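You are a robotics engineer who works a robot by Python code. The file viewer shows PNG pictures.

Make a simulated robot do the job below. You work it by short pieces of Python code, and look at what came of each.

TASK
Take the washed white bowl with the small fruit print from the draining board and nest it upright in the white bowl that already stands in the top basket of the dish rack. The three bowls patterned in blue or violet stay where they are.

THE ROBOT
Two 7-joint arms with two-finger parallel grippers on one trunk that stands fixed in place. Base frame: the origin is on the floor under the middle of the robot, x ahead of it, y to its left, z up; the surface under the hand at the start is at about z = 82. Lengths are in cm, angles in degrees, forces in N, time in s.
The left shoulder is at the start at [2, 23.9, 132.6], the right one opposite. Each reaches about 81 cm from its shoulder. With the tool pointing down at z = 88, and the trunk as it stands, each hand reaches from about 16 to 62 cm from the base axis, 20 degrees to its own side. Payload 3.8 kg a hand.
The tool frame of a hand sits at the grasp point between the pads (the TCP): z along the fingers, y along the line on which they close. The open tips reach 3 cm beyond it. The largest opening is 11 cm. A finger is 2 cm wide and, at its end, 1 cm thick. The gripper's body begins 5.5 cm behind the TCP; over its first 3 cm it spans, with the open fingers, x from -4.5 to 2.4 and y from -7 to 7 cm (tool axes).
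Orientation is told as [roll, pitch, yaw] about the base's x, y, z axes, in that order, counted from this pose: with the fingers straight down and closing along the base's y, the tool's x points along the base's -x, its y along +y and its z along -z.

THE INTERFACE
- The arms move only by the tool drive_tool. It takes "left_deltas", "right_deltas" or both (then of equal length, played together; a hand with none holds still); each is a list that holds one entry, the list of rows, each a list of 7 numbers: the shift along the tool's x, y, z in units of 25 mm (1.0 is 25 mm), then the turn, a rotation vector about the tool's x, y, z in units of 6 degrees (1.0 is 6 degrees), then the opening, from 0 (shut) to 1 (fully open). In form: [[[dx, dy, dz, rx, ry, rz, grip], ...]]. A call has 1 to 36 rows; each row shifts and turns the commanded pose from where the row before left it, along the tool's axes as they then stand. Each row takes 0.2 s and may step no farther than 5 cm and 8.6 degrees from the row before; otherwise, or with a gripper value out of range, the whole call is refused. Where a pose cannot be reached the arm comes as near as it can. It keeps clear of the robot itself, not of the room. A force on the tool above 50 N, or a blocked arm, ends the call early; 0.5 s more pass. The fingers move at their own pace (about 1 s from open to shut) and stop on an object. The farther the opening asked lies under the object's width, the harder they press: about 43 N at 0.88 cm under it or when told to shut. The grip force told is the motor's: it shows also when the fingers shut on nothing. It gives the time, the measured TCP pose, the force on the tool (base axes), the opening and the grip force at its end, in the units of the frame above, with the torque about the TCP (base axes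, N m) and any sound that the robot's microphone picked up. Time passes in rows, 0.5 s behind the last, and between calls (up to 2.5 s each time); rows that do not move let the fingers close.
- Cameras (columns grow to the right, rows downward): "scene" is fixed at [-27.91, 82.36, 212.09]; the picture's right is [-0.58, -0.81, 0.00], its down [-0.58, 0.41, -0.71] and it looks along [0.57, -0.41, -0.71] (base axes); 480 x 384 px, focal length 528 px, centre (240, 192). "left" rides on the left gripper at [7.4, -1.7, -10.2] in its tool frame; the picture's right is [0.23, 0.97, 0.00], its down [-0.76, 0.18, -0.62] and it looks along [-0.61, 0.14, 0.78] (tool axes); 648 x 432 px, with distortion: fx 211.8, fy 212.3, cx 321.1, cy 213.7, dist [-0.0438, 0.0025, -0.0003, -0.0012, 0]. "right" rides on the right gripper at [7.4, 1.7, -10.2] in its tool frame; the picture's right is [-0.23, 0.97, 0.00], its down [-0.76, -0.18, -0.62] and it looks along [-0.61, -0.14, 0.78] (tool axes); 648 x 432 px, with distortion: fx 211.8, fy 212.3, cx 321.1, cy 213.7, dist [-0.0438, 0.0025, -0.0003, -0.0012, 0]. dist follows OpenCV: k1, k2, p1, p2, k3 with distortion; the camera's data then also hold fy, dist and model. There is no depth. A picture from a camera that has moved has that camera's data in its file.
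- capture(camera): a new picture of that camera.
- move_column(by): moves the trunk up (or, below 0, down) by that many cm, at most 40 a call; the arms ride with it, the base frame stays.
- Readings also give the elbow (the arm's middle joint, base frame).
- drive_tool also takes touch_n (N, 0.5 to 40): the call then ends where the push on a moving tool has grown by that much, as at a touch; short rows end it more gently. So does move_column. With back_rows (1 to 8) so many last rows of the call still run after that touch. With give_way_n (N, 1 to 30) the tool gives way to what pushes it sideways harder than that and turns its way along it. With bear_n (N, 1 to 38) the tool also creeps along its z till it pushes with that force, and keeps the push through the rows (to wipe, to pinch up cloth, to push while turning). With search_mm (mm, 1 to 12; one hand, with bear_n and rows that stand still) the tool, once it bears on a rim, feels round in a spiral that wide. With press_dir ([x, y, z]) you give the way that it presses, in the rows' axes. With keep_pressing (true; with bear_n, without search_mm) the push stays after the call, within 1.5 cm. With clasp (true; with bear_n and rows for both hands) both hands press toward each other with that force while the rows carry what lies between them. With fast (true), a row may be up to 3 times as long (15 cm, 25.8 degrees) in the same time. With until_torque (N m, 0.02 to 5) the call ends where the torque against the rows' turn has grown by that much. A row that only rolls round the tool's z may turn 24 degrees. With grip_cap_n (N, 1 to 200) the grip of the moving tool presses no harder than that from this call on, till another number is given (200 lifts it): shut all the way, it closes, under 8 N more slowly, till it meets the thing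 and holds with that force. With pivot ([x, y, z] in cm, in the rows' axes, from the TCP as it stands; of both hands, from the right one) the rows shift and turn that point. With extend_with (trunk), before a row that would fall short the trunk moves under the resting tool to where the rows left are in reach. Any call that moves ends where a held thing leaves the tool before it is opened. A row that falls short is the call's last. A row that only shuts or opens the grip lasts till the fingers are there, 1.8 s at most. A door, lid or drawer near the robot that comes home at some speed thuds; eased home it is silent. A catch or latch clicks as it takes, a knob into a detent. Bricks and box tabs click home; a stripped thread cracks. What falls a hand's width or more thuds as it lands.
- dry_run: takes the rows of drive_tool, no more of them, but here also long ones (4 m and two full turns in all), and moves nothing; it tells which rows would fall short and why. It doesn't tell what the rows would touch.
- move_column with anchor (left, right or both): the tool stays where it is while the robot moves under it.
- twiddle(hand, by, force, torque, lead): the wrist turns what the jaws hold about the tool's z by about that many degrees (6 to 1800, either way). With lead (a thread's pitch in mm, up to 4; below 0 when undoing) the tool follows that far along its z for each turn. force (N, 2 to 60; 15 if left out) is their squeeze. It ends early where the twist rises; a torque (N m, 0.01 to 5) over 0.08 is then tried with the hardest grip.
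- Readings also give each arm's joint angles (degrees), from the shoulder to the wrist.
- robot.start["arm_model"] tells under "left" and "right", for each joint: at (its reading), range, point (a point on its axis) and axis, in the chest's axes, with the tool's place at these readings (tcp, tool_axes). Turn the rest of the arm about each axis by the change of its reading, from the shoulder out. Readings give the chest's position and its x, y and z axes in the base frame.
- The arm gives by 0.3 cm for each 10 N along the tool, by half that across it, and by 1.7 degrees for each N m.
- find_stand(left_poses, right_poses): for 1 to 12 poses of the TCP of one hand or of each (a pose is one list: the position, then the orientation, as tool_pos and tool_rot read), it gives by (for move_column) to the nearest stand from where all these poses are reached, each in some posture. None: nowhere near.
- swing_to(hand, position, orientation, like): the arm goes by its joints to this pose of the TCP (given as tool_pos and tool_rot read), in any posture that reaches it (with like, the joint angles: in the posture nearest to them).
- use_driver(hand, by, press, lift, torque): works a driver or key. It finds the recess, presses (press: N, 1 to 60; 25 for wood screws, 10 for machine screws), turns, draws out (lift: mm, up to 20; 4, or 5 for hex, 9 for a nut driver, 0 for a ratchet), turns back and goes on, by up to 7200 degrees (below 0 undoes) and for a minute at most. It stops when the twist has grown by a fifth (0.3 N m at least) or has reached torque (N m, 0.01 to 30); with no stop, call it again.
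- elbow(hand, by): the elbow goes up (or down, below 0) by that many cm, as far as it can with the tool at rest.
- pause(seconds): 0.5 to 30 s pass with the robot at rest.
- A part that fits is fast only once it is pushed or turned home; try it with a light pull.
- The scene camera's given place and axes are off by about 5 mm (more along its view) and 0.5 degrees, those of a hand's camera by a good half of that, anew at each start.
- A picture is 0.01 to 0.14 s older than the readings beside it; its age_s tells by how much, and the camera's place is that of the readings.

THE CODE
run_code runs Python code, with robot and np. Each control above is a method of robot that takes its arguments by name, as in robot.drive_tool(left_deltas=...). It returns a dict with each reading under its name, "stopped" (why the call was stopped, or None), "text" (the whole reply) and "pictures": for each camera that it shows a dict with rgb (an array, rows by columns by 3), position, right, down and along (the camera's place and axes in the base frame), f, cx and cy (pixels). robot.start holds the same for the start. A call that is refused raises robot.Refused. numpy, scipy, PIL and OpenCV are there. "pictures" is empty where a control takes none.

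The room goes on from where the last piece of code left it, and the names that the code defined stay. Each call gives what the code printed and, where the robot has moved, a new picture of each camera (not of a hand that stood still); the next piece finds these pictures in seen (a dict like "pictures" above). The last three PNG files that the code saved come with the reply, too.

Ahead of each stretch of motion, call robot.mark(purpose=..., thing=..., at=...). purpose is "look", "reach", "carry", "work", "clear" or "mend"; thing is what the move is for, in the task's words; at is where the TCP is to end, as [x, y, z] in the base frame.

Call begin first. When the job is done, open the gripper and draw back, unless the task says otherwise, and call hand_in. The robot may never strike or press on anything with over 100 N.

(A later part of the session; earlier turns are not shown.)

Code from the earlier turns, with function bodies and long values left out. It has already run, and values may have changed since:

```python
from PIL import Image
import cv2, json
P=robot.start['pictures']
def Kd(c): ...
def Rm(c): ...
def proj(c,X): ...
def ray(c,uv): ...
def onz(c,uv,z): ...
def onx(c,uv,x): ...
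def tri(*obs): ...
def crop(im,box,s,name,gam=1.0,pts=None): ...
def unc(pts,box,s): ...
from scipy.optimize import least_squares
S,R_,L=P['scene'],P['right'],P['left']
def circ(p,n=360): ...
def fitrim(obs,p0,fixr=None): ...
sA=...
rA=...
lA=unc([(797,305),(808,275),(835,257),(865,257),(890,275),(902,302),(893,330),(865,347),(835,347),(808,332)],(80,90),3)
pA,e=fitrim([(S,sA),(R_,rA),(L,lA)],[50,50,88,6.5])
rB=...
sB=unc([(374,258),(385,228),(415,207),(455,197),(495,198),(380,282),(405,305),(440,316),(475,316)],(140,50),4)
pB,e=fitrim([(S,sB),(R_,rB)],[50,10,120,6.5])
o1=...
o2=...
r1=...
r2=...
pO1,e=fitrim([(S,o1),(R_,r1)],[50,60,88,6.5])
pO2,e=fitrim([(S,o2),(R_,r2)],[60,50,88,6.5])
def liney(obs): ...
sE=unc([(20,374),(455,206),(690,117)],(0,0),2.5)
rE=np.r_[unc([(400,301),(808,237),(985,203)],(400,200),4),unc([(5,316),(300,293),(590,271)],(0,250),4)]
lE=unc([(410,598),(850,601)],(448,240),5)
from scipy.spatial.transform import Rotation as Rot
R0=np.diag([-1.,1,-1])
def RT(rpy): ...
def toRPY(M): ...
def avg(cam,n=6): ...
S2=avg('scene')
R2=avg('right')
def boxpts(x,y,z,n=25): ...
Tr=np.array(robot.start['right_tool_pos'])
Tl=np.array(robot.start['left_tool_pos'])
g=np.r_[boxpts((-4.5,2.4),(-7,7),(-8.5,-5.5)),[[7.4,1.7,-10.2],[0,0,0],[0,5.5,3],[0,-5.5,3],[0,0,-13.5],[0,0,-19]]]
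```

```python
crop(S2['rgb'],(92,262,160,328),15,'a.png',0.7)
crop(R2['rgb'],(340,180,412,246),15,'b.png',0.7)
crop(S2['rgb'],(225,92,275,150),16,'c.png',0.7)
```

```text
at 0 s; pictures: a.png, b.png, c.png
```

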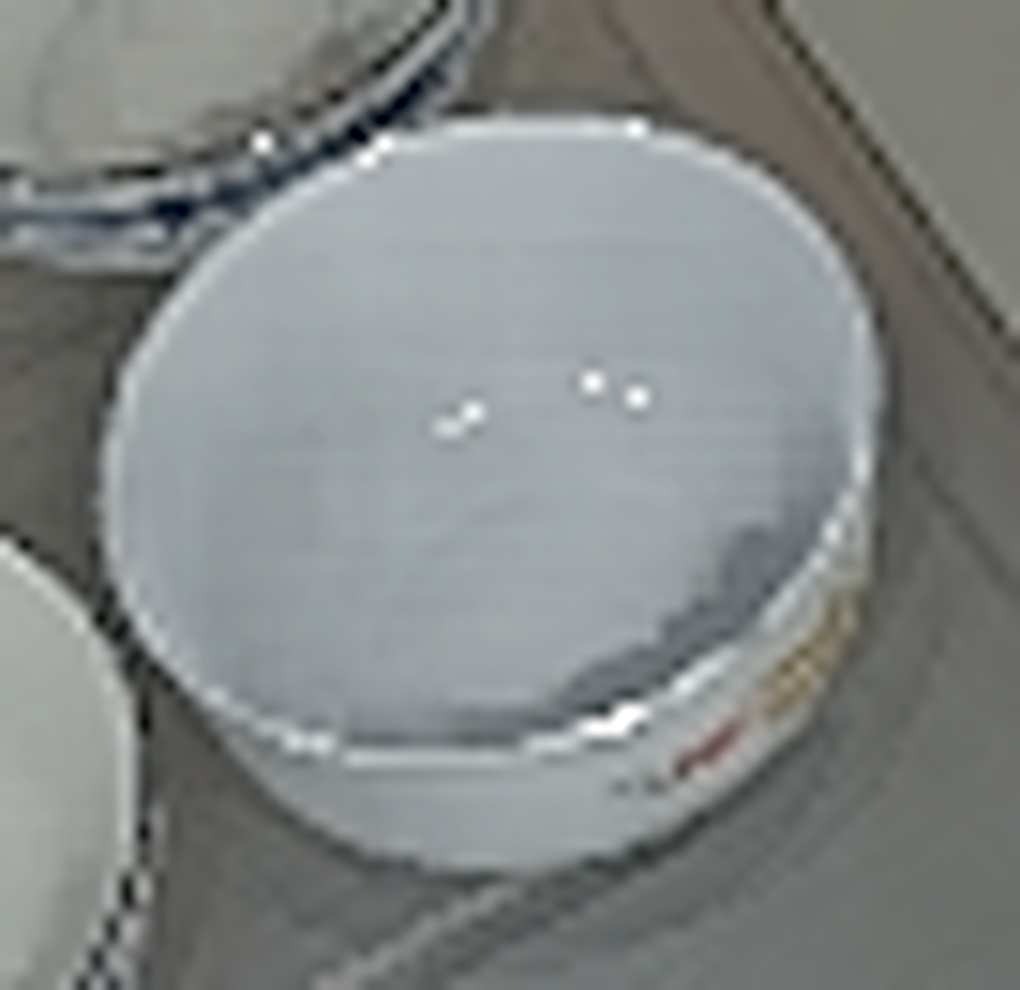

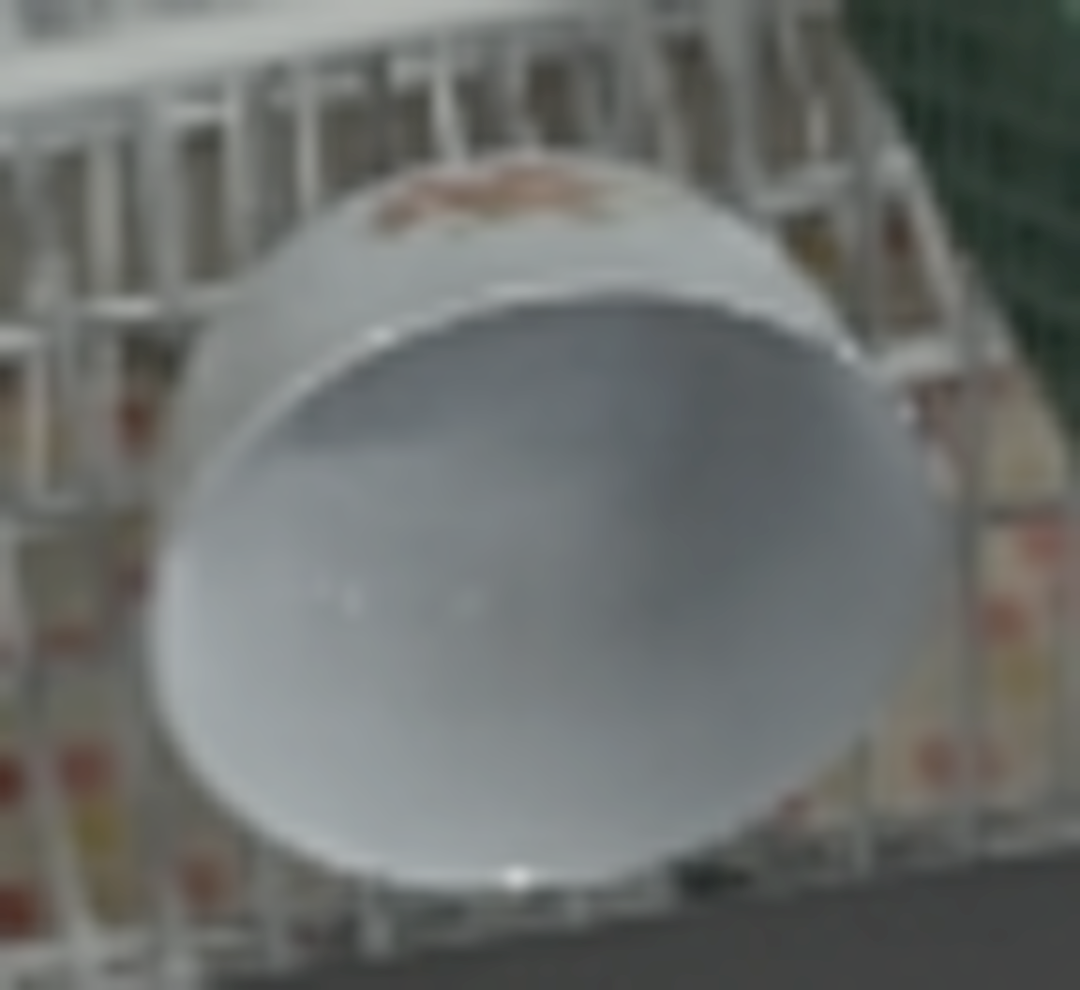

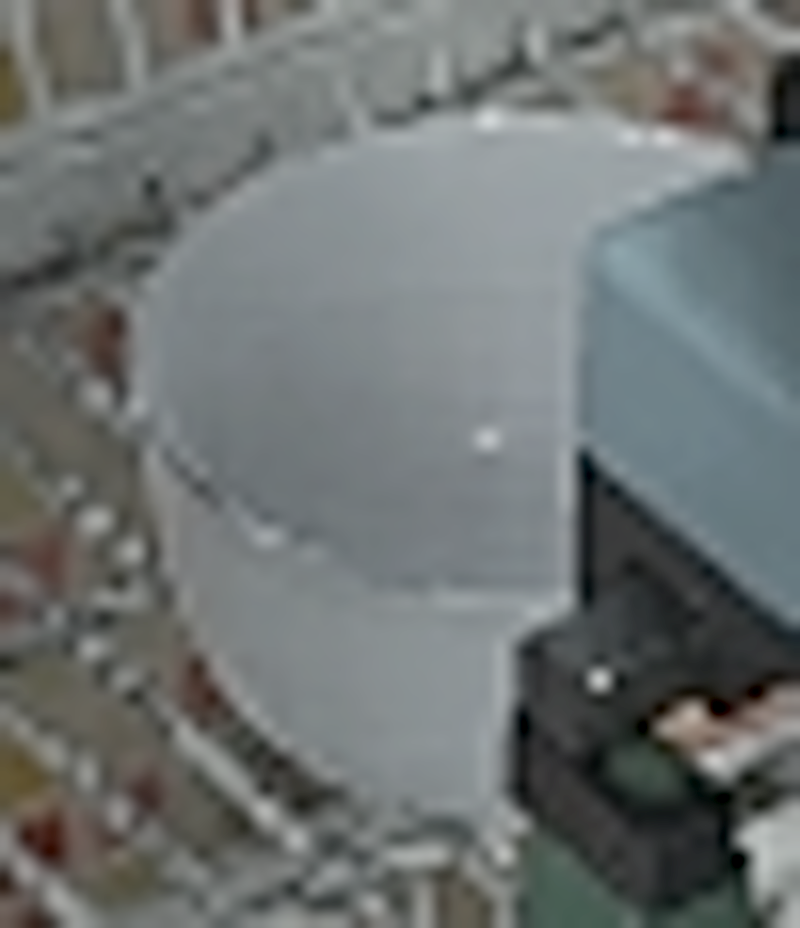

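```python
import matplotlib
matplotlib.use('Agg')
import matplotlib.pyplot as plt
bA=(92,262);bB=(340,180);bC=(225,92)
sArim=unc([(101,480),(125,372),(200,262),(300,186),(420,128),(540,113),(660,125),(770,168),(850,260),(884,380),(866,500),(780,625),(680,705),(560,757),(430,770),(300,755),(190,695),(120,600)],bA,15)
sAsil=unc([(225,742),(290,812),(380,860),(480,877),(600,858),(720,803),(810,720),(862,615)],bA,15)
rBrim=unc([(152,620),(185,500),(270,405),(380,330),(510,287),(640,277),(770,302),(880,375),(935,470),(940,570),(895,690),(790,795),(660,865),(510,891),(370,875),(250,815),(180,730)],bB,15)
rBsil=unc([(172,430),(215,325),(300,232),(410,172),(530,148),(650,163),(760,220),(830,305)],bB,15)
sBrim=unc([(130,360),(160,268),(250,185),(370,130),(490,110),(610,118),(720,142),(165,465),(260,545),(400,600),(520,608)],bC,16)
sBsil=unc([(160,530),(195,630),(260,725),(345,795)],bC,16)
rArim=unc([(264,560),(282,445),(350,335),(455,238),(570,178),(670,165),(770,195),(822,290),(808,430),(740,560),(620,668),(500,722),(410,730),(310,690)],(460,80),13)
pA,e=fitrim([(S,sArim),(R_,rArim)],[58,59,90,7]);print(pA,e)
pB,e=fitrim([(S,sBrim),(R_,rBrim)],[66,9,123,7]);print(pB,e)
plt.figure(figsize=(8,8))
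def silcurves(c,rim,sil,p0,col,r=7.0):
    p,e=fitrim([(c,rim)],p0,fixr=r);print('single',p.round(2),round(e,3))
    for d in ray(c,sil):
        z=np.linspace(0,-8.5,60);t=(p[2]+z-c['position'][2])/d[2]
        X=c['position']+t[:,None]*d
        plt.plot(np.linalg.norm(X[:,:2]-p[:2],axis=1),z,col,lw=.7)
silcurves(S,sArim,sAsil,pA,'r');silcurves(R_,rBrim,rBsil,pB,'b');silcurves(S,sBrim,sBsil,pB,'g')
p,e=fitrim([(R_,rArim)],pA,fixr=7.0);print(p,e)
print(fitrim([(R_,rBrim)],list(pB)+[0,0],fixr=7.0))
plt.xlim(0,9);plt.ylim(-9,0);plt.grid();plt.gca().set_aspect('equal');plt.savefig('a.png')
```

```text
Traceback (most recent call last):
  File "code7", line 2, in <module>
    import matplotlib
ModuleNotFoundError: No module named 'matplotlib'
at 0 s; pictures: none, as the robot has not moved
```

```python
bA=(92,262);bB=(340,180);bC=(225,92)
sArim=unc([(101,480),(125,372),(200,262),(300,186),(420,128),(540,113),(660,125),(770,168),(850,260),(884,380),(866,500),(780,625),(680,705),(560,757),(430,770),(300,755),(190,695),(120,600)],bA,15)
sAsil=unc([(225,742),(290,812),(380,860),(480,877),(600,858),(720,803),(810,720),(862,615)],bA,15)
rBrim=unc([(152,620),(185,500),(270,405),(380,330),(510,287),(640,277),(770,302),(880,375),(935,470),(940,570),(895,690),(790,795),(660,865),(510,891),(370,875),(250,815),(180,730)],bB,15)
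rBsil=unc([(172,430),(215,325),(300,232),(410,172),(530,148),(650,163),(760,220),(830,305)],bB,15)
sBrim=unc([(130,360),(160,268),(250,185),(370,130),(490,110),(610,118),(720,142),(165,465),(260,545),(400,600),(520,608)],bC,16)
sBsil=unc([(160,530),(195,630),(260,725),(345,795)],bC,16)
rArim=unc([(264,560),(282,445),(350,335),(455,238),(570,178),(670,165),(770,195),(822,290),(808,430),(740,560),(620,668),(500,722),(410,730),(310,690)],(460,80),13)
pA,e=fitrim([(S,sArim),(R_,rArim)],[58,59,90,7]);print(pA,e)
pB,e=fitrim([(S,sBrim),(R_,rBrim)],[66,9,123,7]);print(pB,e)
def newplot():
    im=np.full((900,900,3),255,np.uint8)
    for i in range(10):
        cv2.line(im,(i*100,0),(i*100,900),(210,210,210));cv2.line(im,(0,i*100),(900,i*100),(210,210,210))
    return im
im=newplot()
def silcurves(c,rim,sil,p0,col,r=7.0):
    p,e=fitrim([(c,rim)],p0,fixr=r);print('single',p.round(2),round(e,3))
    for d in ray(c,sil):
        z=np.linspace(0,-8.5,60);t=(p[2]+z-c['position'][2])/d[2]
        X=c['position']+t[:,None]*d
        cv2.polylines(im,[np.c_[np.linalg.norm(X[:,:2]-p[:2],axis=1)*100,-z*100].astype(np.int32)],False,col)
silcurves(S,sArim,sAsil,pA,(255,0,0));silcurves(R_,rBrim,rBsil,pB,(0,0,255));silcurves(S,sBrim,sBsil,pB,(0,160,0))
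p,e=fitrim([(R_,rArim)],pA,fixr=7.0);print(p,e)
print(fitrim([(R_,rBrim)],list(pB)+[0,0],fixr=7.0))
Image.fromarray(im).save('a.png')
```

```text
[58.60565637 59.71446884 89.80238429  7.19577394] 0.11381638984401714
[ 65.95128234   9.07661441 123.43445931   6.96113271] 0.1681405375197129
single [56.15 60.3  93.14  7.  ] 0.055
single [ 66.7    9.22 122.51   7.  ] 0.069
single [ 63.3   10.94 125.85   7.  ] 0.075
[57.86571275 58.15594497 91.92821     6.99995589] 0.0907442653366588
(array([6.71407064e+01, 9.28913108e+00, 1.21994996e+02, 6.99999086e+00,
       2.63845169e-02, 1.67428282e-03]), np.float64(0.037713577611844046))
at 0 s; pictures: a.png
```

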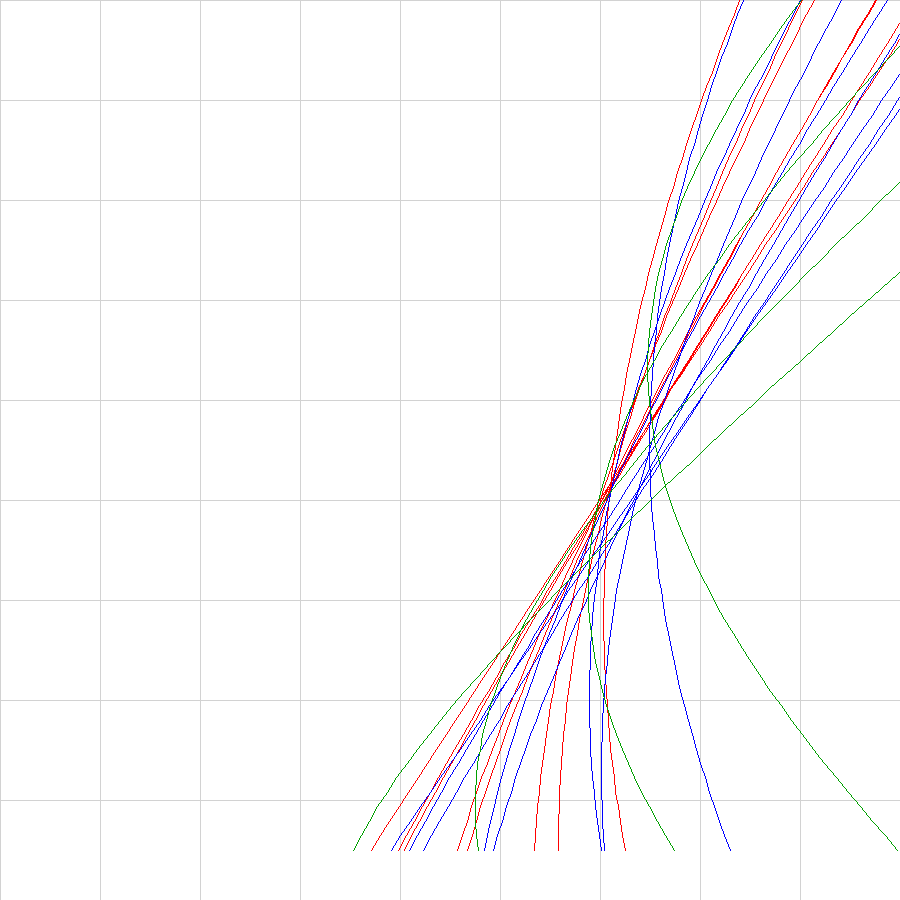

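```python
from scipy.interpolate import CubicSpline, PchipInterpolator
from scipy.spatial.transform import RotationSpline
def Rx(a): return Rot.from_euler('x',a,degrees=True).as_matrix()
def Ry(a): return Rot.from_euler('y',a,degrees=True).as_matrix()
def Rz(a): return Rot.from_euler('z',a,degrees=True).as_matrix()
def ori(psi,th,fl=11): return Rz(psi)@Rx(fl)@Ry(-th)@R0
def grasp(c,psi,th,fl=11,v0=0.5,u0=-1.0,r=6.75):
    p=np.array(c[:3])+Rz(psi)@(np.array([u0,-r,0])+Rx(fl)@np.array([0,0,v0]))
    return p,ori(psi,th,fl)
cr=np.array([0.226,0.974,0]);cd=np.array([-0.761,0.179,-0.623]);ca=np.array([-0.607,0.142,0.782]);cp=np.array([7.4,-1.7,-10.2])
camb=np.array([cp+a*cr+b*cd+c*ca for a,b,c in boxpts((-3.1,3.1),(-2.2,2.2),(-2.6,0.4),9)])
def sph(c,r,n=200):
    i=np.arange(n)+.5;ph=np.arccos(1-2*i/n);th=np.pi*(1+5**.5)*i
    return np.array(c)+r*np.c_[np.cos(th)*np.sin(ph),np.sin(th)*np.sin(ph),np.cos(ph)]
body=np.r_[boxpts((-2.5,2.5),(-5.6,5.6),(-11.5,-5.5),9),boxpts((-4.5,2.4),(-3,3),(-13,-5.5),9),sph((0,0,-19),5.8),sph((0,0,-14),4.5)]
bodyC=np.r_[boxpts((-4.5,2.4),(-7,7),(-11.5,-5.5),9),sph((0,0,-19),5.8),sph((0,0,-14),4.5)]
def dbox(X,lo,hi):
    d=np.maximum(np.array(lo)-X,X-np.array(hi))
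    return np.where((d<0).all(1),d.max(1),np.linalg.norm(np.maximum(d,0),axis=1)).min()
def dcup(X): return min(dbox(X,(59,-200,142.5),(100,200,250)),dbox(X,(58,-200,147),(100,200,250)),dbox(X,(54.3,31.5,151),(60,41,175)))
def drail(X): return min(dbox(X,(53.8,-13,105),(55.8,32,122.6)),dbox(X,(53.8,29.5,82),(88,33.5,123)))
cB=np.array([66.0,9.1,123.3]);cA=np.array([58.5,59.6,89.9])
for psi in(0,-15,-25,-35):
  for th in (40,45,50,55):
    o=[]
    for dz in(2.0,9.3):
        p,M=grasp(cB+[0,0,dz],psi,th)
        o+=[round(dcup(p+body@M.T),1),round(dcup(p+bodyC@M.T),1),round(drail(p+camb@M.T),1)]
    print(psi,th,[float(x) for x in o],p.round(1),(p+M@[0,0,-19]).round(1))
def pose(r,h='left'): return np.array(r[h+'_tool_pos'],float),RT(r[h+'_tool_rot'])
def rows_from(poses,grips):
    rows=[]
    for (p0,M0),(p1,M1),g in zip(poses[:-1],poses[1:],grips):
        rows.append([float(x) for x in list(M0.T@(p1-p0)/2.5)+list(np.degrees(Rot.from_matrix(M0.T@M1).as_rotvec())/6)+[g]])
    return rows
def ease(n,a=0.3,b=0.3):
    t=np.linspace(0,1,2001);v=np.ones_like(t)
    if a>0: v=np.minimum(v,np.sin(np.clip(t/a,0,1)*np.pi/2))
    if b>0: v=np.minimum(v,np.sin(np.clip((1-t)/b,0,1)*np.pi/2))
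    s=np.cumsum(v);s=(s-s[0])/(s[-1]-s[0]);return np.interp(np.linspace(0,1,n+1),t,s)
def path(wps,n,a=0.3,b=0.3):
    ps=np.array([w[0] for w in wps]);Rs=Rot.from_matrix([w[1] for w in wps])
    d=np.linalg.norm(np.diff(ps,axis=0),axis=1);an=np.degrees((Rs[:-1].inv()*Rs[1:]).magnitude())
    u=np.r_[0,np.cumsum(np.hypot(d,an*0.3))];u/=u[-1]
    s=np.clip(ease(n,a,b),0,1)
    pp=CubicSpline(u,ps,bc_type='natural')(s)
    rv=(Rs[0].inv()*Rs).as_rotvec()
    rr=(Rs[0]*Rot.from_rotvec(CubicSpline(u,rv,bc_type='natural')(s))).as_matrix()
    return list(zip(pp,rr))
def stats(rows):
    r=np.array(rows);return len(r),round(np.linalg.norm(r[:,:3],axis=1).max()*2.5,2),round(np.linalg.norm(r[:,3:6],axis=1).max()*6,2)
TH=48
pg,Mg=grasp(cA,0,TH)
pre=pg-Mg[:,2]*9+[0,0,1]
print(pg,pre,toRPY(Mg))
ps=path([pose(robot.start),(pre,Mg)],24)
rows=rows_from(ps,np.linspace(1,0.42,24));print(stats(rows))
print(robot.dry_run(left_deltas=[rows])['text'])
pb,Mb=grasp(cB+[0,0,2],-25,TH)
print(robot.find_stand(left_poses=[list(map(float,np.r_[pg,toRPY(Mg)])),list(map(float,np.r_[pb,toRPY(Mb)]))])['text'])
```

```text
0 40 [1.0, 1.0, 3.5, -2.3, -2.5, 10.8] [ 65.    2.3 133.1] [ 52.8  -0.5 147.4]
0 45 [2.5, 2.5, 2.6, -1.4, -2.0, 9.8] [ 65.    2.3 133.1] [ 51.6  -0.3 146.3]
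0 50 [4.0, 4.0, 1.6, -1.0, -1.2, 8.8] [ 65.    2.3 133.1] [ 5.040e+01 -1.000e-01  1.451e+02]
0 55 [5.6, 5.3, 0.7, -0.2, -0.8, 7.8] [ 65.    2.3 133.1] [ 49.4   0.2 143.8]
-15 40 [2.9, 2.9, 4.6, -1.5, -2.3, 11.3] [ 63.3   2.7 133.1] [ 50.7   3.2 147.4]
-15 45 [4.2, 4.3, 3.7, -0.7, -1.8, 10.3] [ 63.3   2.7 133.1] [ 49.6   3.7 146.3]
-15 50 [5.1, 4.7, 2.9, -0.4, -1.1, 9.2] [ 63.3   2.7 133.1] [ 48.6   4.3 145.1]
-15 55 [6.2, 5.4, 2.2, 0.2, -0.8, 8.1] [ 63.3   2.7 133.1] [ 47.7   4.8 143.8]
-25 40 [3.6, 3.6, 4.7, -1.0, -2.3, 11.4] [ 62.2   3.3 133.1] [ 50.    6.  147.4]
-25 45 [4.5, 4.3, 3.8, -0.6, -1.8, 10.3] [ 62.2   3.3 133.1] [ 48.9   6.7 146.3]
-25 50 [5.4, 4.7, 3.0, 0.1, -1.1, 9.2] [ 62.2   3.3 133.1] [ 48.    7.4 145.1]
-25 55 [6.4, 5.4, 2.3, 0.5, -0.8, 8.1] [ 62.2   3.3 133.1] [ 47.2   8.  143.8]
-35 40 [3.8, 3.9, 4.5, -0.8, -2.3, 11.3] [ 61.3   4.1 133.1] [ 49.7   8.8 147.4]
-35 45 [4.6, 4.3, 3.6, -0.1, -1.9, 10.3] [ 61.3   4.1 133.1] [ 48.8   9.7 146.3]
-35 50 [5.5, 4.7, 2.7, 0.2, -1.2, 9.1] [ 61.3   4.1 133.1] [ 48.   10.5 145.1]
-35 55 [6.5, 5.3, 1.9, 0.7, -0.8, 8.0] [ 61.3   4.1 133.1] [ 47.3  11.3 143.8]
[57.5        52.7545955  90.39081359] [50.81169657 51.60551025 97.30234472] [ 16.19841263 -46.84375331 -11.96481785]
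(24, np.float64(3.36), np.float64(2.63))
every row is in reach
by: -10.0
at 0 s; pictures: scene
```

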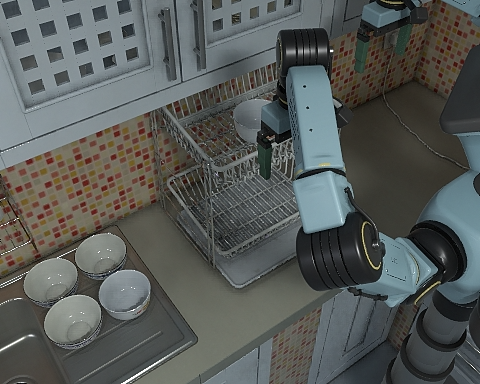

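```python
TH=52
def full(psiA,psiB,TH):
    pg,Mg=grasp(cA,psiA,TH)
    pre=pg-Mg[:,2]*9+[0,0,1]
    pb,Mb=grasp(cB+[0,0,2],psiB,TH)
    w=[pose(robot.start),(pre,Mg),(pg,Mg),(pg+[-2,-1,12],Mg),(np.array([48,40,130.]),ori((psiA+psiB)/2,TH)),(np.array([52,15,134.]),ori(psiB,TH+8)),(pb+[-4,1,7],ori(psiB,TH+8)),(pb+[0,0,3.5],Mb),(pb,Mb)]
    return w
for psiA in (0,10,20):
    w=full(psiA,-25,TH)
    rows=rows_from(w,[0.4]*8)
    print(psiA,robot.dry_run(left_deltas=[rows])['text'])
    for k in (2,8):
        print(k,robot.find_stand(left_poses=[list(map(float,np.r_[w[k][0],toRPY(w[k][1])]))])['text'])
```

```text
0 every row is in reach
2 by: -20.0
8 by: 0.0
10 left hand would fall short: row 1, 2, 3, 6, 7, 8 (row 1: joint 1, 5 at its end (1 is at the shoulder); short by 6.2 cm and 5.0 degrees; another posture of the arm reaches the last pose; with extend_with the robot looks for a place from which the rows are in reach)
2 by: -20.0
8 by: 0.0
20 left hand would fall short: row 1, 2, 3, 6, 7, 8 (row 1: joint 1, 5 at its end (1 is at the shoulder); short by 4.8 cm and 4.0 degrees; another posture of the arm reaches the last pose; with extend_with the robot looks for a place from which the rows are in reach)
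2 by: -30.0
8 by: 0.0
at 0 s; pictures: scene
```

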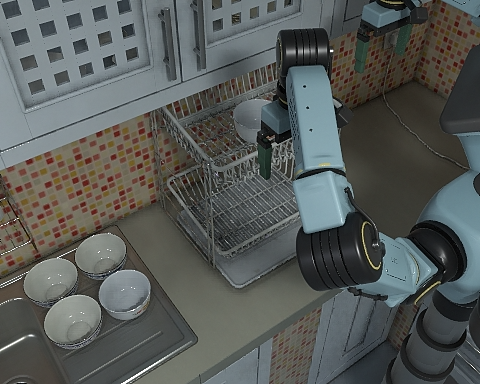

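```python
AM=robot.start['arm_model']['left']
q0=np.array(AM['at']);lim=np.array(AM['range']);pts=np.array(AM['point']);axs=np.array(AM['axis']);axs/=np.linalg.norm(axs,axis=1)[:,None]
chest=np.array(robot.start['chest position'])
def fk(q,chest=chest):
    M=np.eye(3);t=np.zeros(3);J=[];A=[]
    for i in range(7):
        J.append(M@pts[i]+t+chest);A.append(M@axs[i])
        Ri=Rot.from_rotvec(axs[i]*np.radians(q[i]-q0[i])).as_matrix()
        t=t+M@(pts[i]-Ri@pts[i]);M=M@Ri
    return M@np.array(AM['tcp'])+t+chest, M@np.array(AM['tool_axes']).T, np.array(J),np.array(A)
def ik(p,M,q,it=60,chest=chest):
    q=np.array(q,float)
    for _ in range(it):
        a,B,J,A=fk(q,chest)
        e=np.r_[p-a,Rot.from_matrix(M@B.T).as_rotvec()*20]
        if np.linalg.norm(e)<0.01: break
        Jm=np.r_[np.cross(A,a-J).T,A.T*20]
        dq=np.degrees(Jm.T@np.linalg.solve(Jm@Jm.T+1.0*np.eye(6),e))
        dq*=min(1,15/np.abs(dq).max())
        q=np.clip(q+dq,lim[:,0],lim[:,1])
    return q,np.linalg.norm(e)
np.set_printoptions(suppress=True,precision=2,linewidth=160)
rng=np.random.default_rng(0)
w=full(0,-25,TH)
for k in (2,8):
    sol=[]
    for i in range(70):
        q,e=ik(*w[k],rng.uniform(lim[:,0],lim[:,1]))
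        if e<0.05: sol.append(q)
    sol.sort(key=lambda q:q[2])
    print('pose',k)
    for q in sol: print(q.round(0),fk(q)[2][3].round(0),np.minimum(q-lim[:,0],lim[:,1]-q).min().round(0))
q=q0.copy()
for a,b in zip(w[:-1],w[1:]):
    for p,M in path([a,b],12): q,e=ik(p,M,q)
    print(q.round(0),round(e,2),fk(q)[2][3].round(0))
```

```text
pose 2
[  76.   48. -140.   57.  135.   17.  -22.] [ 24.  47. 125.] 7.0
[  76.   48. -140.   57.  -45.  -17.  158.] [ 24.  47. 125.] 7.0
[  74.   49. -136.   57.  -44.  -16.  154.] [ 23.  47. 125.] 11.0
[  68.   52. -121.   57.  -36.  -12.  136.] [ 22.  48. 123.] 26.0
[  67.   53. -118.   57.  -34.  -11.  132.] [ 21.  48. 123.] 29.0
[  66.   53. -116.   57.  -32.  -11.  129.] [ 21.  48. 123.] 31.0
[  65.   53. -115.   57.  -31.  -11.  127.] [ 21.  48. 123.] 32.0
[  62.   54. -108.   57.  -24.  -10.  116.] [ 20.  48. 122.] 39.0
[  59.   54. -102.   57.  164.    9.  -76.] [ 20.  48. 121.] 0.0
[ 49.  55. -83.  57.  12.  -9.  65.] [ 18.  49. 119.] 55.0
[  48.   55.  -80.   57. -164.    9. -121.] [ 18.  48. 119.] 0.0
[  45.   54.  -76.   57. -159.   10. -129.] [ 18.  48. 118.] 5.0
[ 44.  54. -74.  57.  24. -10.  48.] [ 18.  48. 118.] 55.0
[  39.   53.  -63.   57. -146.   12. -149.] [ 17.  48. 117.] 18.0
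[  31.   49.  -44.   57. -136.   16. -172.] [ 16.  47. 114.] 0.0
[  31.   49.  -44.   57. -136.   16. -172.] [ 16.  47. 114.] 0.0
[  25.   44.  -27.   57. -134.   21.  172.] [ 15.  45. 112.] 0.0
[  24.   42.  -23.   57. -134.   23.  169.] [ 15.  45. 111.] 3.0
[ 23.  39. -17.  57.  46. -25. -17.] [ 15.  44. 110.] 55.0
[ 23.  39. -15.  57.  46. -25. -18.] [ 15.  43. 110.] 55.0
[ 22.  32.  -0.  57.  42. -31. -30.] [ 15.  41. 108.] 55.0
[ 22.  27.   9.  57.  39. -34. -37.] [ 16.  39. 107.] 50.0
[  23.   25.   13.   57. -142.   36.  140.] [ 16.  38. 107.] 22.0
[  24.   21.   20.   57. -145.   38.  134.] [ 17.  36. 107.] 19.0
[  24.   20.   21.   57. -146.   38.  133.] [ 17.  36. 107.] 18.0
[  29.   12.   38.   57. -153.   43.  120.] [ 19.  33. 107.] 11.0
[  30.   10.   42.   57. -156.   45.  117.] [ 20.  32. 107.] 8.0
[ 33.   8.  50.  57.  21. -46. -69.] [ 21.  30. 107.] 31.0
[  37.    5.   59.   57. -164.   48.  104.] [ 23.  29. 108.] 0.0
[ 68.   5. 120.  57. 164.  48.  59.] [ 31.  29. 119.] 0.0
[ 68.   5. 120.  57. 164.  48.  59.] [ 31.  29. 119.] 0.0
[ 68.   5. 120.  57. 164.  48.  59.] [ 31.  29. 119.] 0.0
[ 68.   5. 120.  57. 164.  48.  59.] [ 31.  29. 119.] 0.0
[  78.   15.  147.   57.  -29.  -42. -141.] [ 32.  34. 124.] 0.0
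pose 8
[ 128.    9. -138.   88. -111.   28. -108.] [ 29.  27. 151.] 9.0
[ 109.   21. -108.   88. -121.   50. -124.] [ 32.  33. 142.] 39.0
[ 106.   21. -105.   88.   57.  -52.   54.] [ 32.  33. 141.] 42.0
[ 106.   21. -104.   88.   57.  -52.   54.] [ 32.  33. 141.] 43.0
[ 100.   22.  -96.   88. -126.   57. -130.] [ 33.  33. 138.] 38.0
[ 94.  23. -87.  88.  50. -62.  45.] [ 33.  34. 135.] 46.0
[  93.   22.  -87.   88. -130.   62. -135.] [ 33.  34. 135.] 34.0
[ 84.  21. -73.  88.  44. -69.  38.] [ 33.  33. 130.] 44.0
[  77.   18.  -63.   88. -142.   74. -148.] [ 33.  32. 127.] 22.0
[  76.   18.  -62.   88. -142.   75. -149.] [ 33.  31. 127.] 22.0
[  69.   14.  -51.   88. -149.   79. -156.] [ 33.  29. 123.] 15.0
[ 66.  11. -46.  88.  27. -82.  20.] [ 32.  28. 122.] 33.0
[  66.   11.  -46.   88. -153.   82. -160.] [ 32.  28. 122.] 11.0
[ 65.  10. -44.  88.  26. -82.  19.] [ 32.  27. 121.] 33.0
[ 65.  10. -44.  88.  26. -82.  18.] [ 32.  27. 121.] 33.0
[  63.    8.  -41.   88. -156.   83. -164.] [ 32.  26. 120.] 8.0
[ 63.   7. -40.  88.  23. -84.  15.] [ 32.  26. 120.] 30.0
[ 59.   3. -34.  88.  17. -86.   9.] [ 31.  24. 118.] 26.0
[  59.    2.  -32.   88. -164.   86. -172.] [ 31.  23. 118.] 0.0
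[  59.    2.  -32.   88. -164.   86. -172.] [ 31.  23. 118.] 0.0
[ 53. -12. -16.  88.   2. -89.  -8.] [ 29.  17. 116.] 11.0
[ 52. -13. -15.  88.   1. -89.  -9.] [ 29.  16. 116.] 10.0
[ 51. -20.  -8.  88.  -7. -88. -16.] [ 27.  13. 116.] 3.0
[ 51. -23.  -4.  88. -10. -88. -20.] [ 27.  11. 116.] 0.0
[ 51. -23.  -4.  88. -10. -88. -20.] [ 27.  11. 116.] 0.0
[ 51. -23.  -4.  88. -10. -88. -20.] [ 27.  11. 116.] 0.0
[   2.   52.   -8.   88. -145.   34. -172.] 0.01 [  6.  49. 113.]
[  31.   49.  -44.   57. -136.   16. -172.] 0.01 [ 16.  47. 114.]
[  25.   63.  -34.   85. -141.   34. -159.] 0.0 [ 11.  52. 119.]
[  45.   78.  -23.  120. -114.   69. -161.] 0.0 [ 10.  55. 129.]
[  68.   38.  -41.  120. -135.   86. -152.] 0.01 [ 28.  42. 125.]
[  73.   19.  -51.  101. -147.   82. -151.] 0.0 [ 32.  32. 126.]
[  75.   14.  -53.   87. -144.   81. -155.] 0.0 [ 33.  29. 126.]
[  71.   15.  -55.   88. -147.   78. -154.] 0.0 [ 33.  30. 124.]
at 0 s; pictures: none, as the robot has not moved
```

```python
def manifold(p,M,qs):
    out=[]
    for sg in(1,-1):
        q=qs.copy()
        for i in range(40):
            q,e=ik(p,M,q)
            if e<0.05: out.append(q.copy())
            a,B,J,A=fk(q);Jm=np.r_[np.cross(A,a-J).T,A.T*20]
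            n=np.linalg.svd(Jm)[2][-1];n*=np.sign(n[2])*sg
            q=np.clip(q+n*5,lim[:,0],lim[:,1])
    return np.array(out)
for psiA in(0,-10,-20,-25,-30):
    w=full(psiA,-25,TH)
    for k in (1,2):
        m=manifold(*w[k],np.array([31,49,-50,57,-130,20,-160.]))
        mg=np.minimum(m-lim[:,0],lim[:,1]-m).min(1);q=m[mg.argmax()]
        print(psiA,k,q.round(0),mg.max().round(0),'j3 range',m[:,2].min().round(0),m[:,2].max().round(0),fk(q)[2][3].round(0))
    print(robot.dry_run(left_deltas=[rows_from(w,[0.4]*8)])['text'])
```

```text
0 1 [   6.   61.  -21.   88. -149.   29. -156.] 15.0 j3 range -58.0 -8.0 [  7.  51. 116.]
0 2 [  39.   53.  -62.   57. -145.   12. -150.] 19.0 j3 range -80.0 -44.0 [ 17.  48. 117.]
every row is in reach
-10 1 [  29.   75.  -60.   84. -141.    9. -151.] 21.0 j3 range -79.0 -40.0 [  9.  54. 124.]
-10 2 [  55.   57.  -97.   54. -135.   -5. -145.] 27.0 j3 range -147.0 -90.0 [ 19.  49. 121.]
every row is in reach
-20 1 [  78.   76. -124.   77. -138.  -12. -145.] 23.0 j3 range -147.0 -102.0 [ 12.  55. 129.]
Traceback (most recent call last):
  File "code12", line 17, in <module>
    mg=np.minimum(m-lim[:,0],lim[:,1]-m).min(1);q=m[mg.argmax()]
                  ~^~~~~~~~~
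ValueError: operands could not be broadcast together with shapes (0,) (7,)
at 0 s; pictures: scene
```

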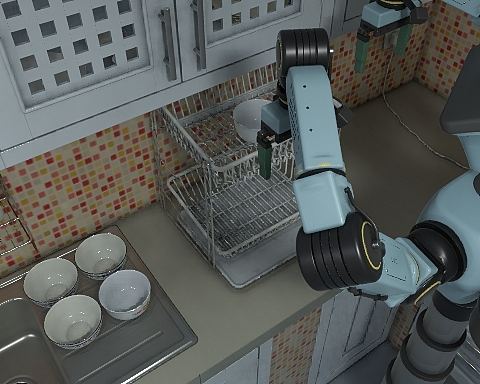

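```python
TH=50
pg,Mg=grasp(cA,0,TH)
pre=pg-Mg[:,2]*9+[0,0,1]
ps=path([pose(robot.start),(pre,Mg)],22)
rows=rows_from(ps,np.linspace(1,0.4,22));print(stats(rows))
w=full(0,-25,TH)
t=robot.dry_run(left_deltas=[rows+rows_from(w[1:],[0.4]*7)])['text'];print(t)
if 'every row' in t:
    robot.mark(purpose='reach',thing='white bowl with the fruit print',at=[float(x) for x in pg.round(1)])
    r=robot.drive_tool(left_deltas=[rows]);print(r['text'])
    print(pre,toRPY(Mg))
```

```text
(22, np.float64(3.67), np.float64(2.98))
every row is in reach
t: 4.8
left_tool_pos: [50.79, 51.88, 97.26]
left_tool_rot: [17.0, -48.9, -13.0]
left_ft_force: [0.2, -0.4, 0.0]
left_ft_torque: [0.02, -0.01, -0.04]
left_grip_width: 4.35
left_grip_force: 0.0
left_joint angles: [9.3, 61.4, -23.2, 88.2, -146.6, 31.5, -157.8]
left_elbow: [7.38, 51.55, 116.57]
right_tool_pos: [35.55, 1.59, 154.69]
right_tool_rot: [-0.1, 0.0, 0.1]
right_ft_force: [-0.2, -0.9, -0.1]
right_ft_torque: [0.0, -0.01, 0.0]
right_grip_width: 11.0
right_grip_force: 0.0
right_joint angles: [146.6, -2.8, -103.4, 48.8, 144.5, -115.0, 57.4]
right_elbow: [20.4, -19.42, 159.09]
left joints allow a turn about the tool's z of: [50.0, -360.0]
trunk travel left (down, up): [-42.3, 14.7]
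chest position: [0.06, 0.04, 132.69]
chest axes: [[1.0, 0.0, 0.0001], [0.0, 1.0, -0.0001], [-0.0001, 0.0001, 1.0]]
[50.61 51.65 97.07] [ 16.83 -48.76 -12.81]
at 5 s; pictures: scene, left
```

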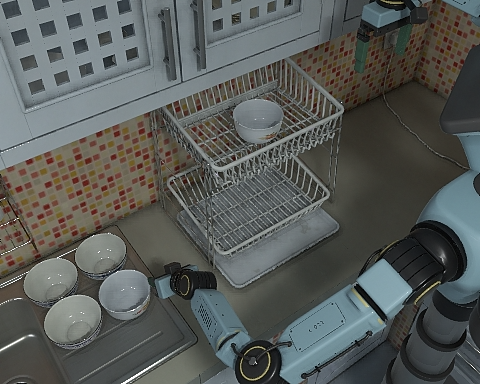

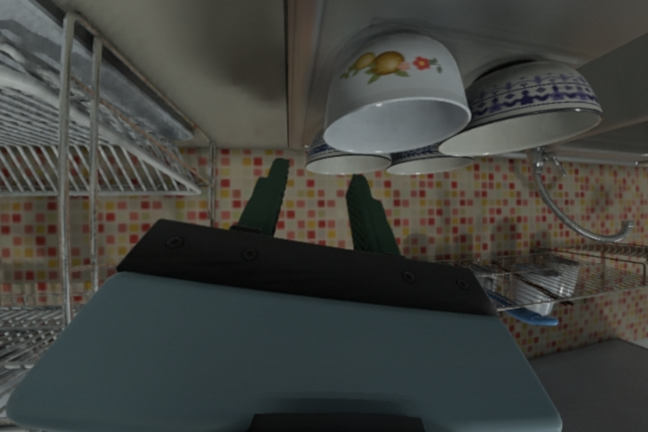

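```python
L1=avg('left');S3=avg('scene')
print(L1['position'],L1['along'])
crop(L1['rgb'],(310,15,490,170),6,'a.png',0.7,proj(L1,circ(pA,60)))
crop(S3['rgb'],(224,90,294,152),15,'b.png',0.7)
crop(S3['rgb'],(145,50,355,200),5,'c.png',0.8)
```

```text
[38.23 49.91 97.6 ] [ 0.99  0.14 -0.01]
at 5 s; pictures: a.png, b.png, c.png
```

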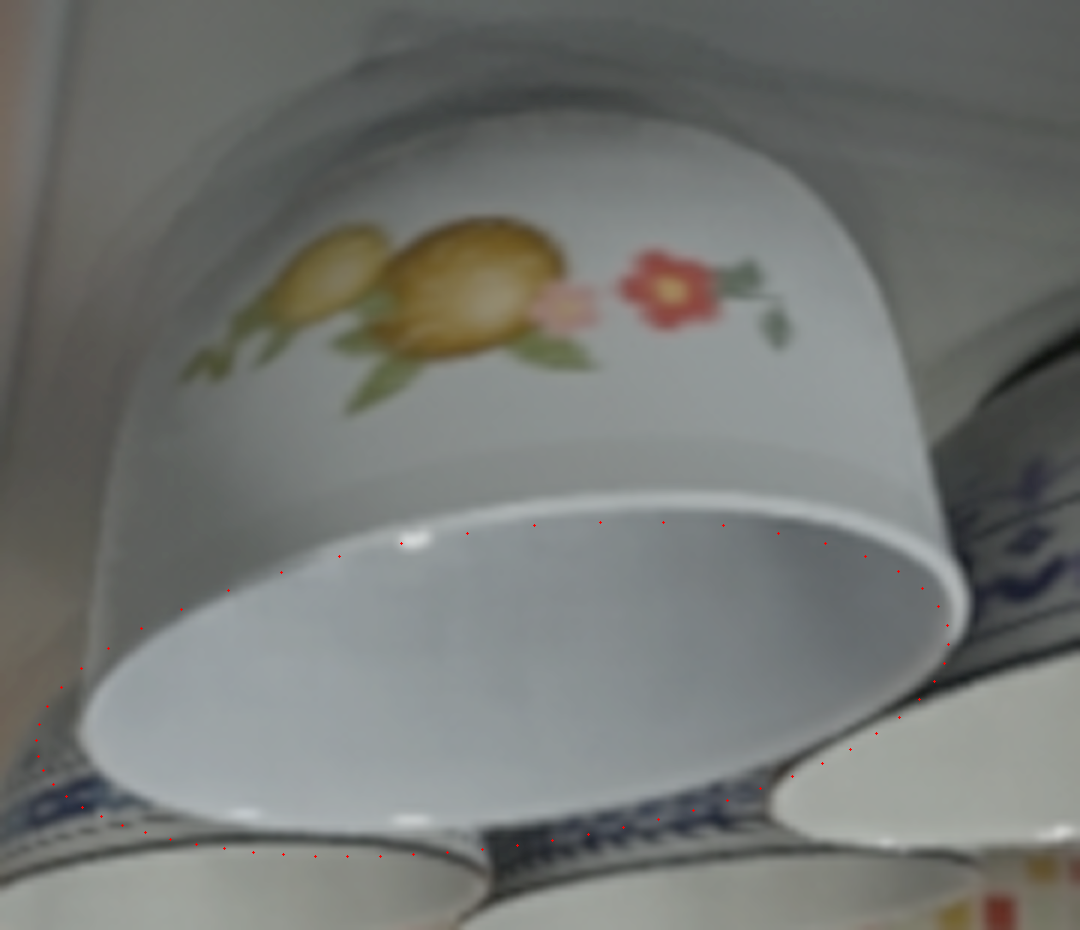

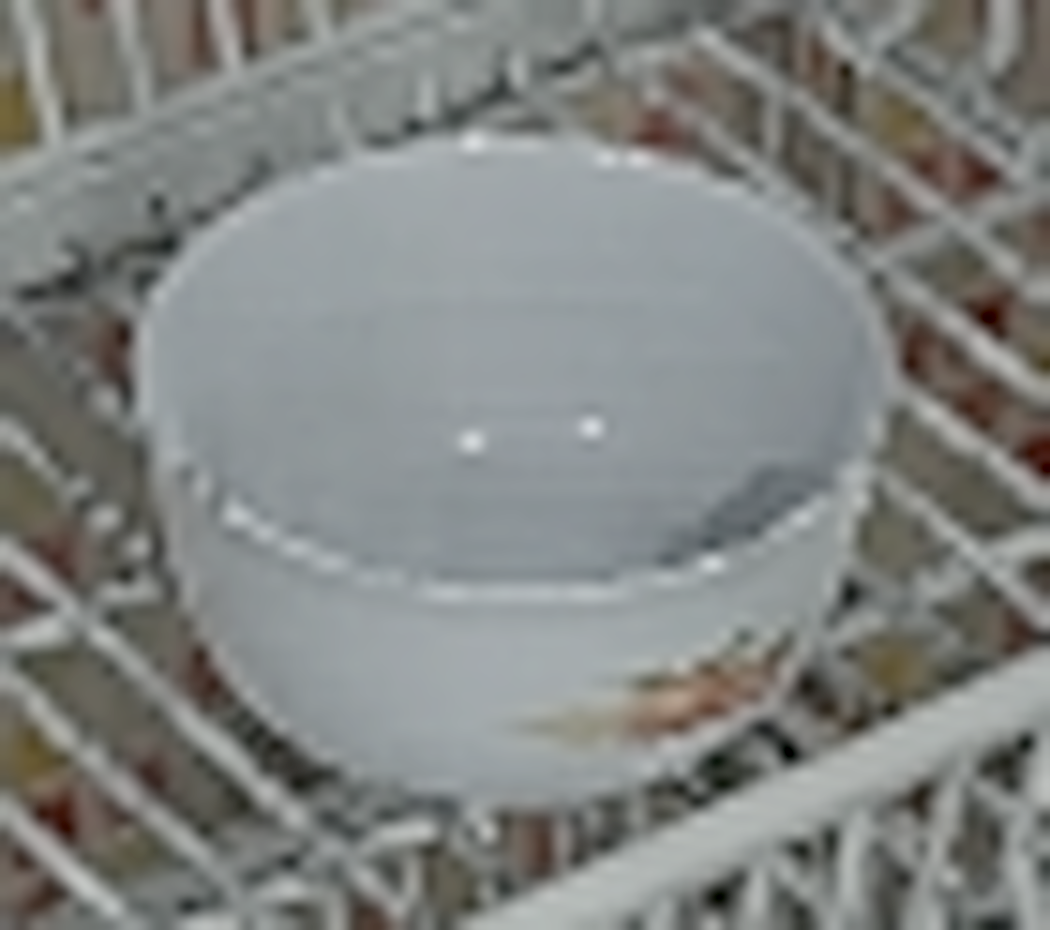

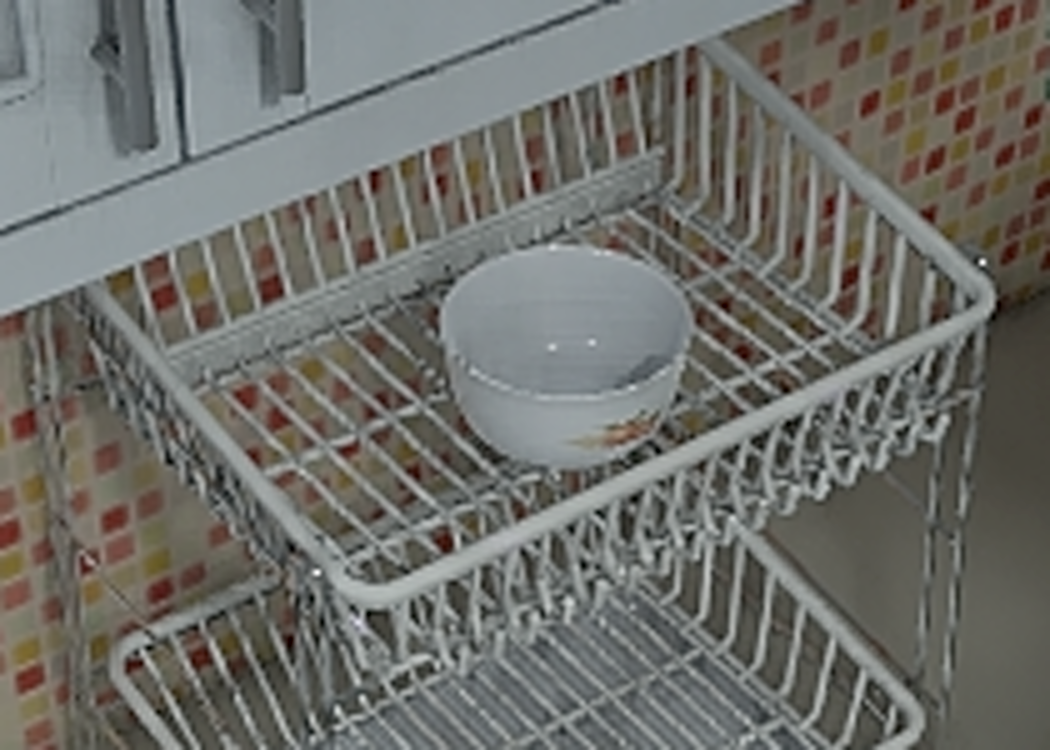

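```python
l1rim=unc([(88,730),(110,682),(180,628),(290,572),(415,538),(540,510),(670,499),(790,508),(890,537),(945,575),(958,610),(935,660),(870,710),(770,757),(650,793),(520,815),(410,822),(300,820),(245,815),(170,800),(110,770)],(310,15),6)
l1sil=unc([(88,660),(100,540),(125,410),(160,315),(230,245),(330,172),(440,128),(560,108),(680,120),(780,165),(850,240),(895,335),(925,440),(945,520)],(310,15),6)
sAc=unc([(110,480),(133,377),(205,268),(303,194),(420,136),(540,122),(640,129),(765,176),(843,265),(872,380),(858,480),(775,620),(690,683),(620,722),(540,748),(430,758),(310,742),(205,690),(128,598)],bA,15)
sBc=unc([(143,380),(165,300),(240,220),(350,165),(472,144),(620,160),(740,200),(840,270),(885,360),(868,450),(810,515),(710,565),(600,592),(460,594),(330,565),(235,516),(170,455)],(224,90),15)
sBsil=unc([(172,530),(205,630),(265,715),(350,770),(440,800),(530,806),(630,785),(730,730),(810,645),(850,550)],(224,90),15)
rBc=unc([(160,620),(192,505),(275,410),(380,335),(510,292),(640,285),(770,310),(848,350),(905,412),(930,480),(933,570),(888,688),(785,788),(657,858),(517,879),(372,867),(255,808),(188,727)],bB,15)
rAc=unc([(272,560),(290,447),(357,342),(458,247),(575,186),(670,178),(765,205),(810,292),(798,428),(732,555),(615,660),(497,714),(412,721),(316,684)],(460,80),13)
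def pert(c,d):
    c=dict(c);M=Rm(c).T
    c['position']=c['position']+M@d[:3]
    M=M@Rot.from_rotvec(np.radians(d[3:6])).as_matrix()
    c['right'],c['down'],c['along']=M.T;return c
def rimres(c,uv,p):
    C=proj(c,circ(p,180));out=[]
    T=np.roll(C,-1,0)-np.roll(C,1,0);T/=np.linalg.norm(T,axis=1)[:,None]
    i=np.linalg.norm(uv[:,None]-C[None],axis=2).argmin(1)
    d=uv-C[i];return d[:,0]*T[i,1]-d[:,1]*T[i,0]
pt_obs=[ [('S',unc([(305,474)],(140,50),4)[0]),('R',unc([(985,470)],(270,70),5)[0])],
 [('S',unc([(990,303)],(145,50),5)[0]),('R',unc([(84,640)],(270,70),5)[0])],
 [('S',unc([(455,206)],(0,0),2.5)[0]),('R',unc([(808,245)],(400,200),4)[0])],
 [('S',unc([(503,172)],(0,0),2.5)[0]),('R',unc([(872,295)],(400,200),4)[0])]]
known=[('S',unc([(225,795)],(340,0),11)[0],Tr+R0@[0.3,6.0,3]),('S',unc([(655,607)],(340,0),11)[0],Tr+R0@[0,-5.6,3]),('S',unc([(128,950)],(245,20),6)[0],Tl+R0@[0.3,6.0,3])]
extra=[]
def resid(x):
    dS,dR,dL=x[0:6],x[6:12],x[12:18];a=x[18:22];b=x[22:26]
    cs={'S':pert(S,dS),'R':pert(R_,dR)}
    o=[dS/[.5,.5,.8,.4,.4,.4],dR/[.25,.25,.3,.25,.25,.25],dL/[.25,.25,.3,.25,.25,.25]]
    o+=[rimres(cs['S'],sAc,a)/.5,rimres(cs['R'],rAc,a)/.6,rimres(pert(L1,dL),l1rim,a)/.8,rimres(pert(L,dL),lA,a)/1.5]
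    o+=[rimres(cs['S'],sBc,b)/.5,rimres(cs['R'],rBc,b)/.5]
    for c,uv,k,s in extra: o.append(rimres(pert(c,dL),uv,a if k=='A' else b)/s)
    for i,ob in enumerate(pt_obs):
        for k,uv in ob: o.append((proj(cs[k],x[26+3*i:29+3*i])[0]-uv)/1.0)
    for k,uv,X in known: o.append((proj(cs[k],X)[0]-uv)/1.5)
    return np.concatenate(o)
x0=np.r_[np.zeros(18),pA,pB,54.9,30.4,122,54.6,-11.6,122.2,58.2,36.2,148.3,55.2,33,152]
sol=least_squares(resid,x0,diff_step=None);x=sol.x
cov=np.linalg.inv(sol.jac.T@sol.jac);sd=np.sqrt(np.diag(cov))
print(x[:6],x[6:12],x[12:18]);print('A',x[18:22],sd[18:22],'B',x[22:26],sd[22:26]);print(x[26:].reshape(-1,3),sol.cost)
A_=x[18:22].copy();B_=x[22:26].copy()
im=newplot()
def sil2(c,sil,p,col):
    for d in ray(c,sil):
        z=np.linspace(0,-8.5,60);t=(p[2]+z-c['position'][2])/d[2]
        X=c['position']+t[:,None]*d
        cv2.polylines(im,[np.c_[np.linalg.norm(X[:,:2]-p[:2],axis=1)*100,-z*100].astype(np.int32)],False,col)
sil2(pert(L1,x[12:18]),l1sil,A_,(255,0,0));sil2(pert(S,x[:6]),sBsil,B_,(0,160,0));sil2(pert(R_,x[6:12]),rBsil,B_,(0,0,255))
Image.fromarray(im).save('a.png')
p,M=pose(r);wd=r['left_grip_width']/2
f=np.r_[boxpts((-1,1),(wd,wd+1),(0,3),7),boxpts((-1,1),(-wd-1,-wd),(0,3),7)]
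crop(L1['rgb'],(230,140,410,260),6,'b.png',0.5,proj(pert(L1,x[12:18]),p+f@M.T))
```

```text
[-0.21 -0.36  0.32 -0.28 -0.29 -0.07] [ 0.15  0.02 -0.1  -0.08  0.18 -0.07] [-0.12  0.04 -0.13 -0.48  0.16  0.45]
A [58.93 60.55 89.39  6.98] [0.23 0.23 0.23 0.04] B [ 66.85   9.58 122.5    6.88] [0.25 0.18 0.23 0.04]
[[ 55.5   31.06 121.85]
 [ 55.07 -11.54 121.84]
 [ 58.51  36.9  148.24]
 [ 55.51  33.68 151.9 ]] 20.43538850344394
at 5 s; pictures: a.png, b.png
```

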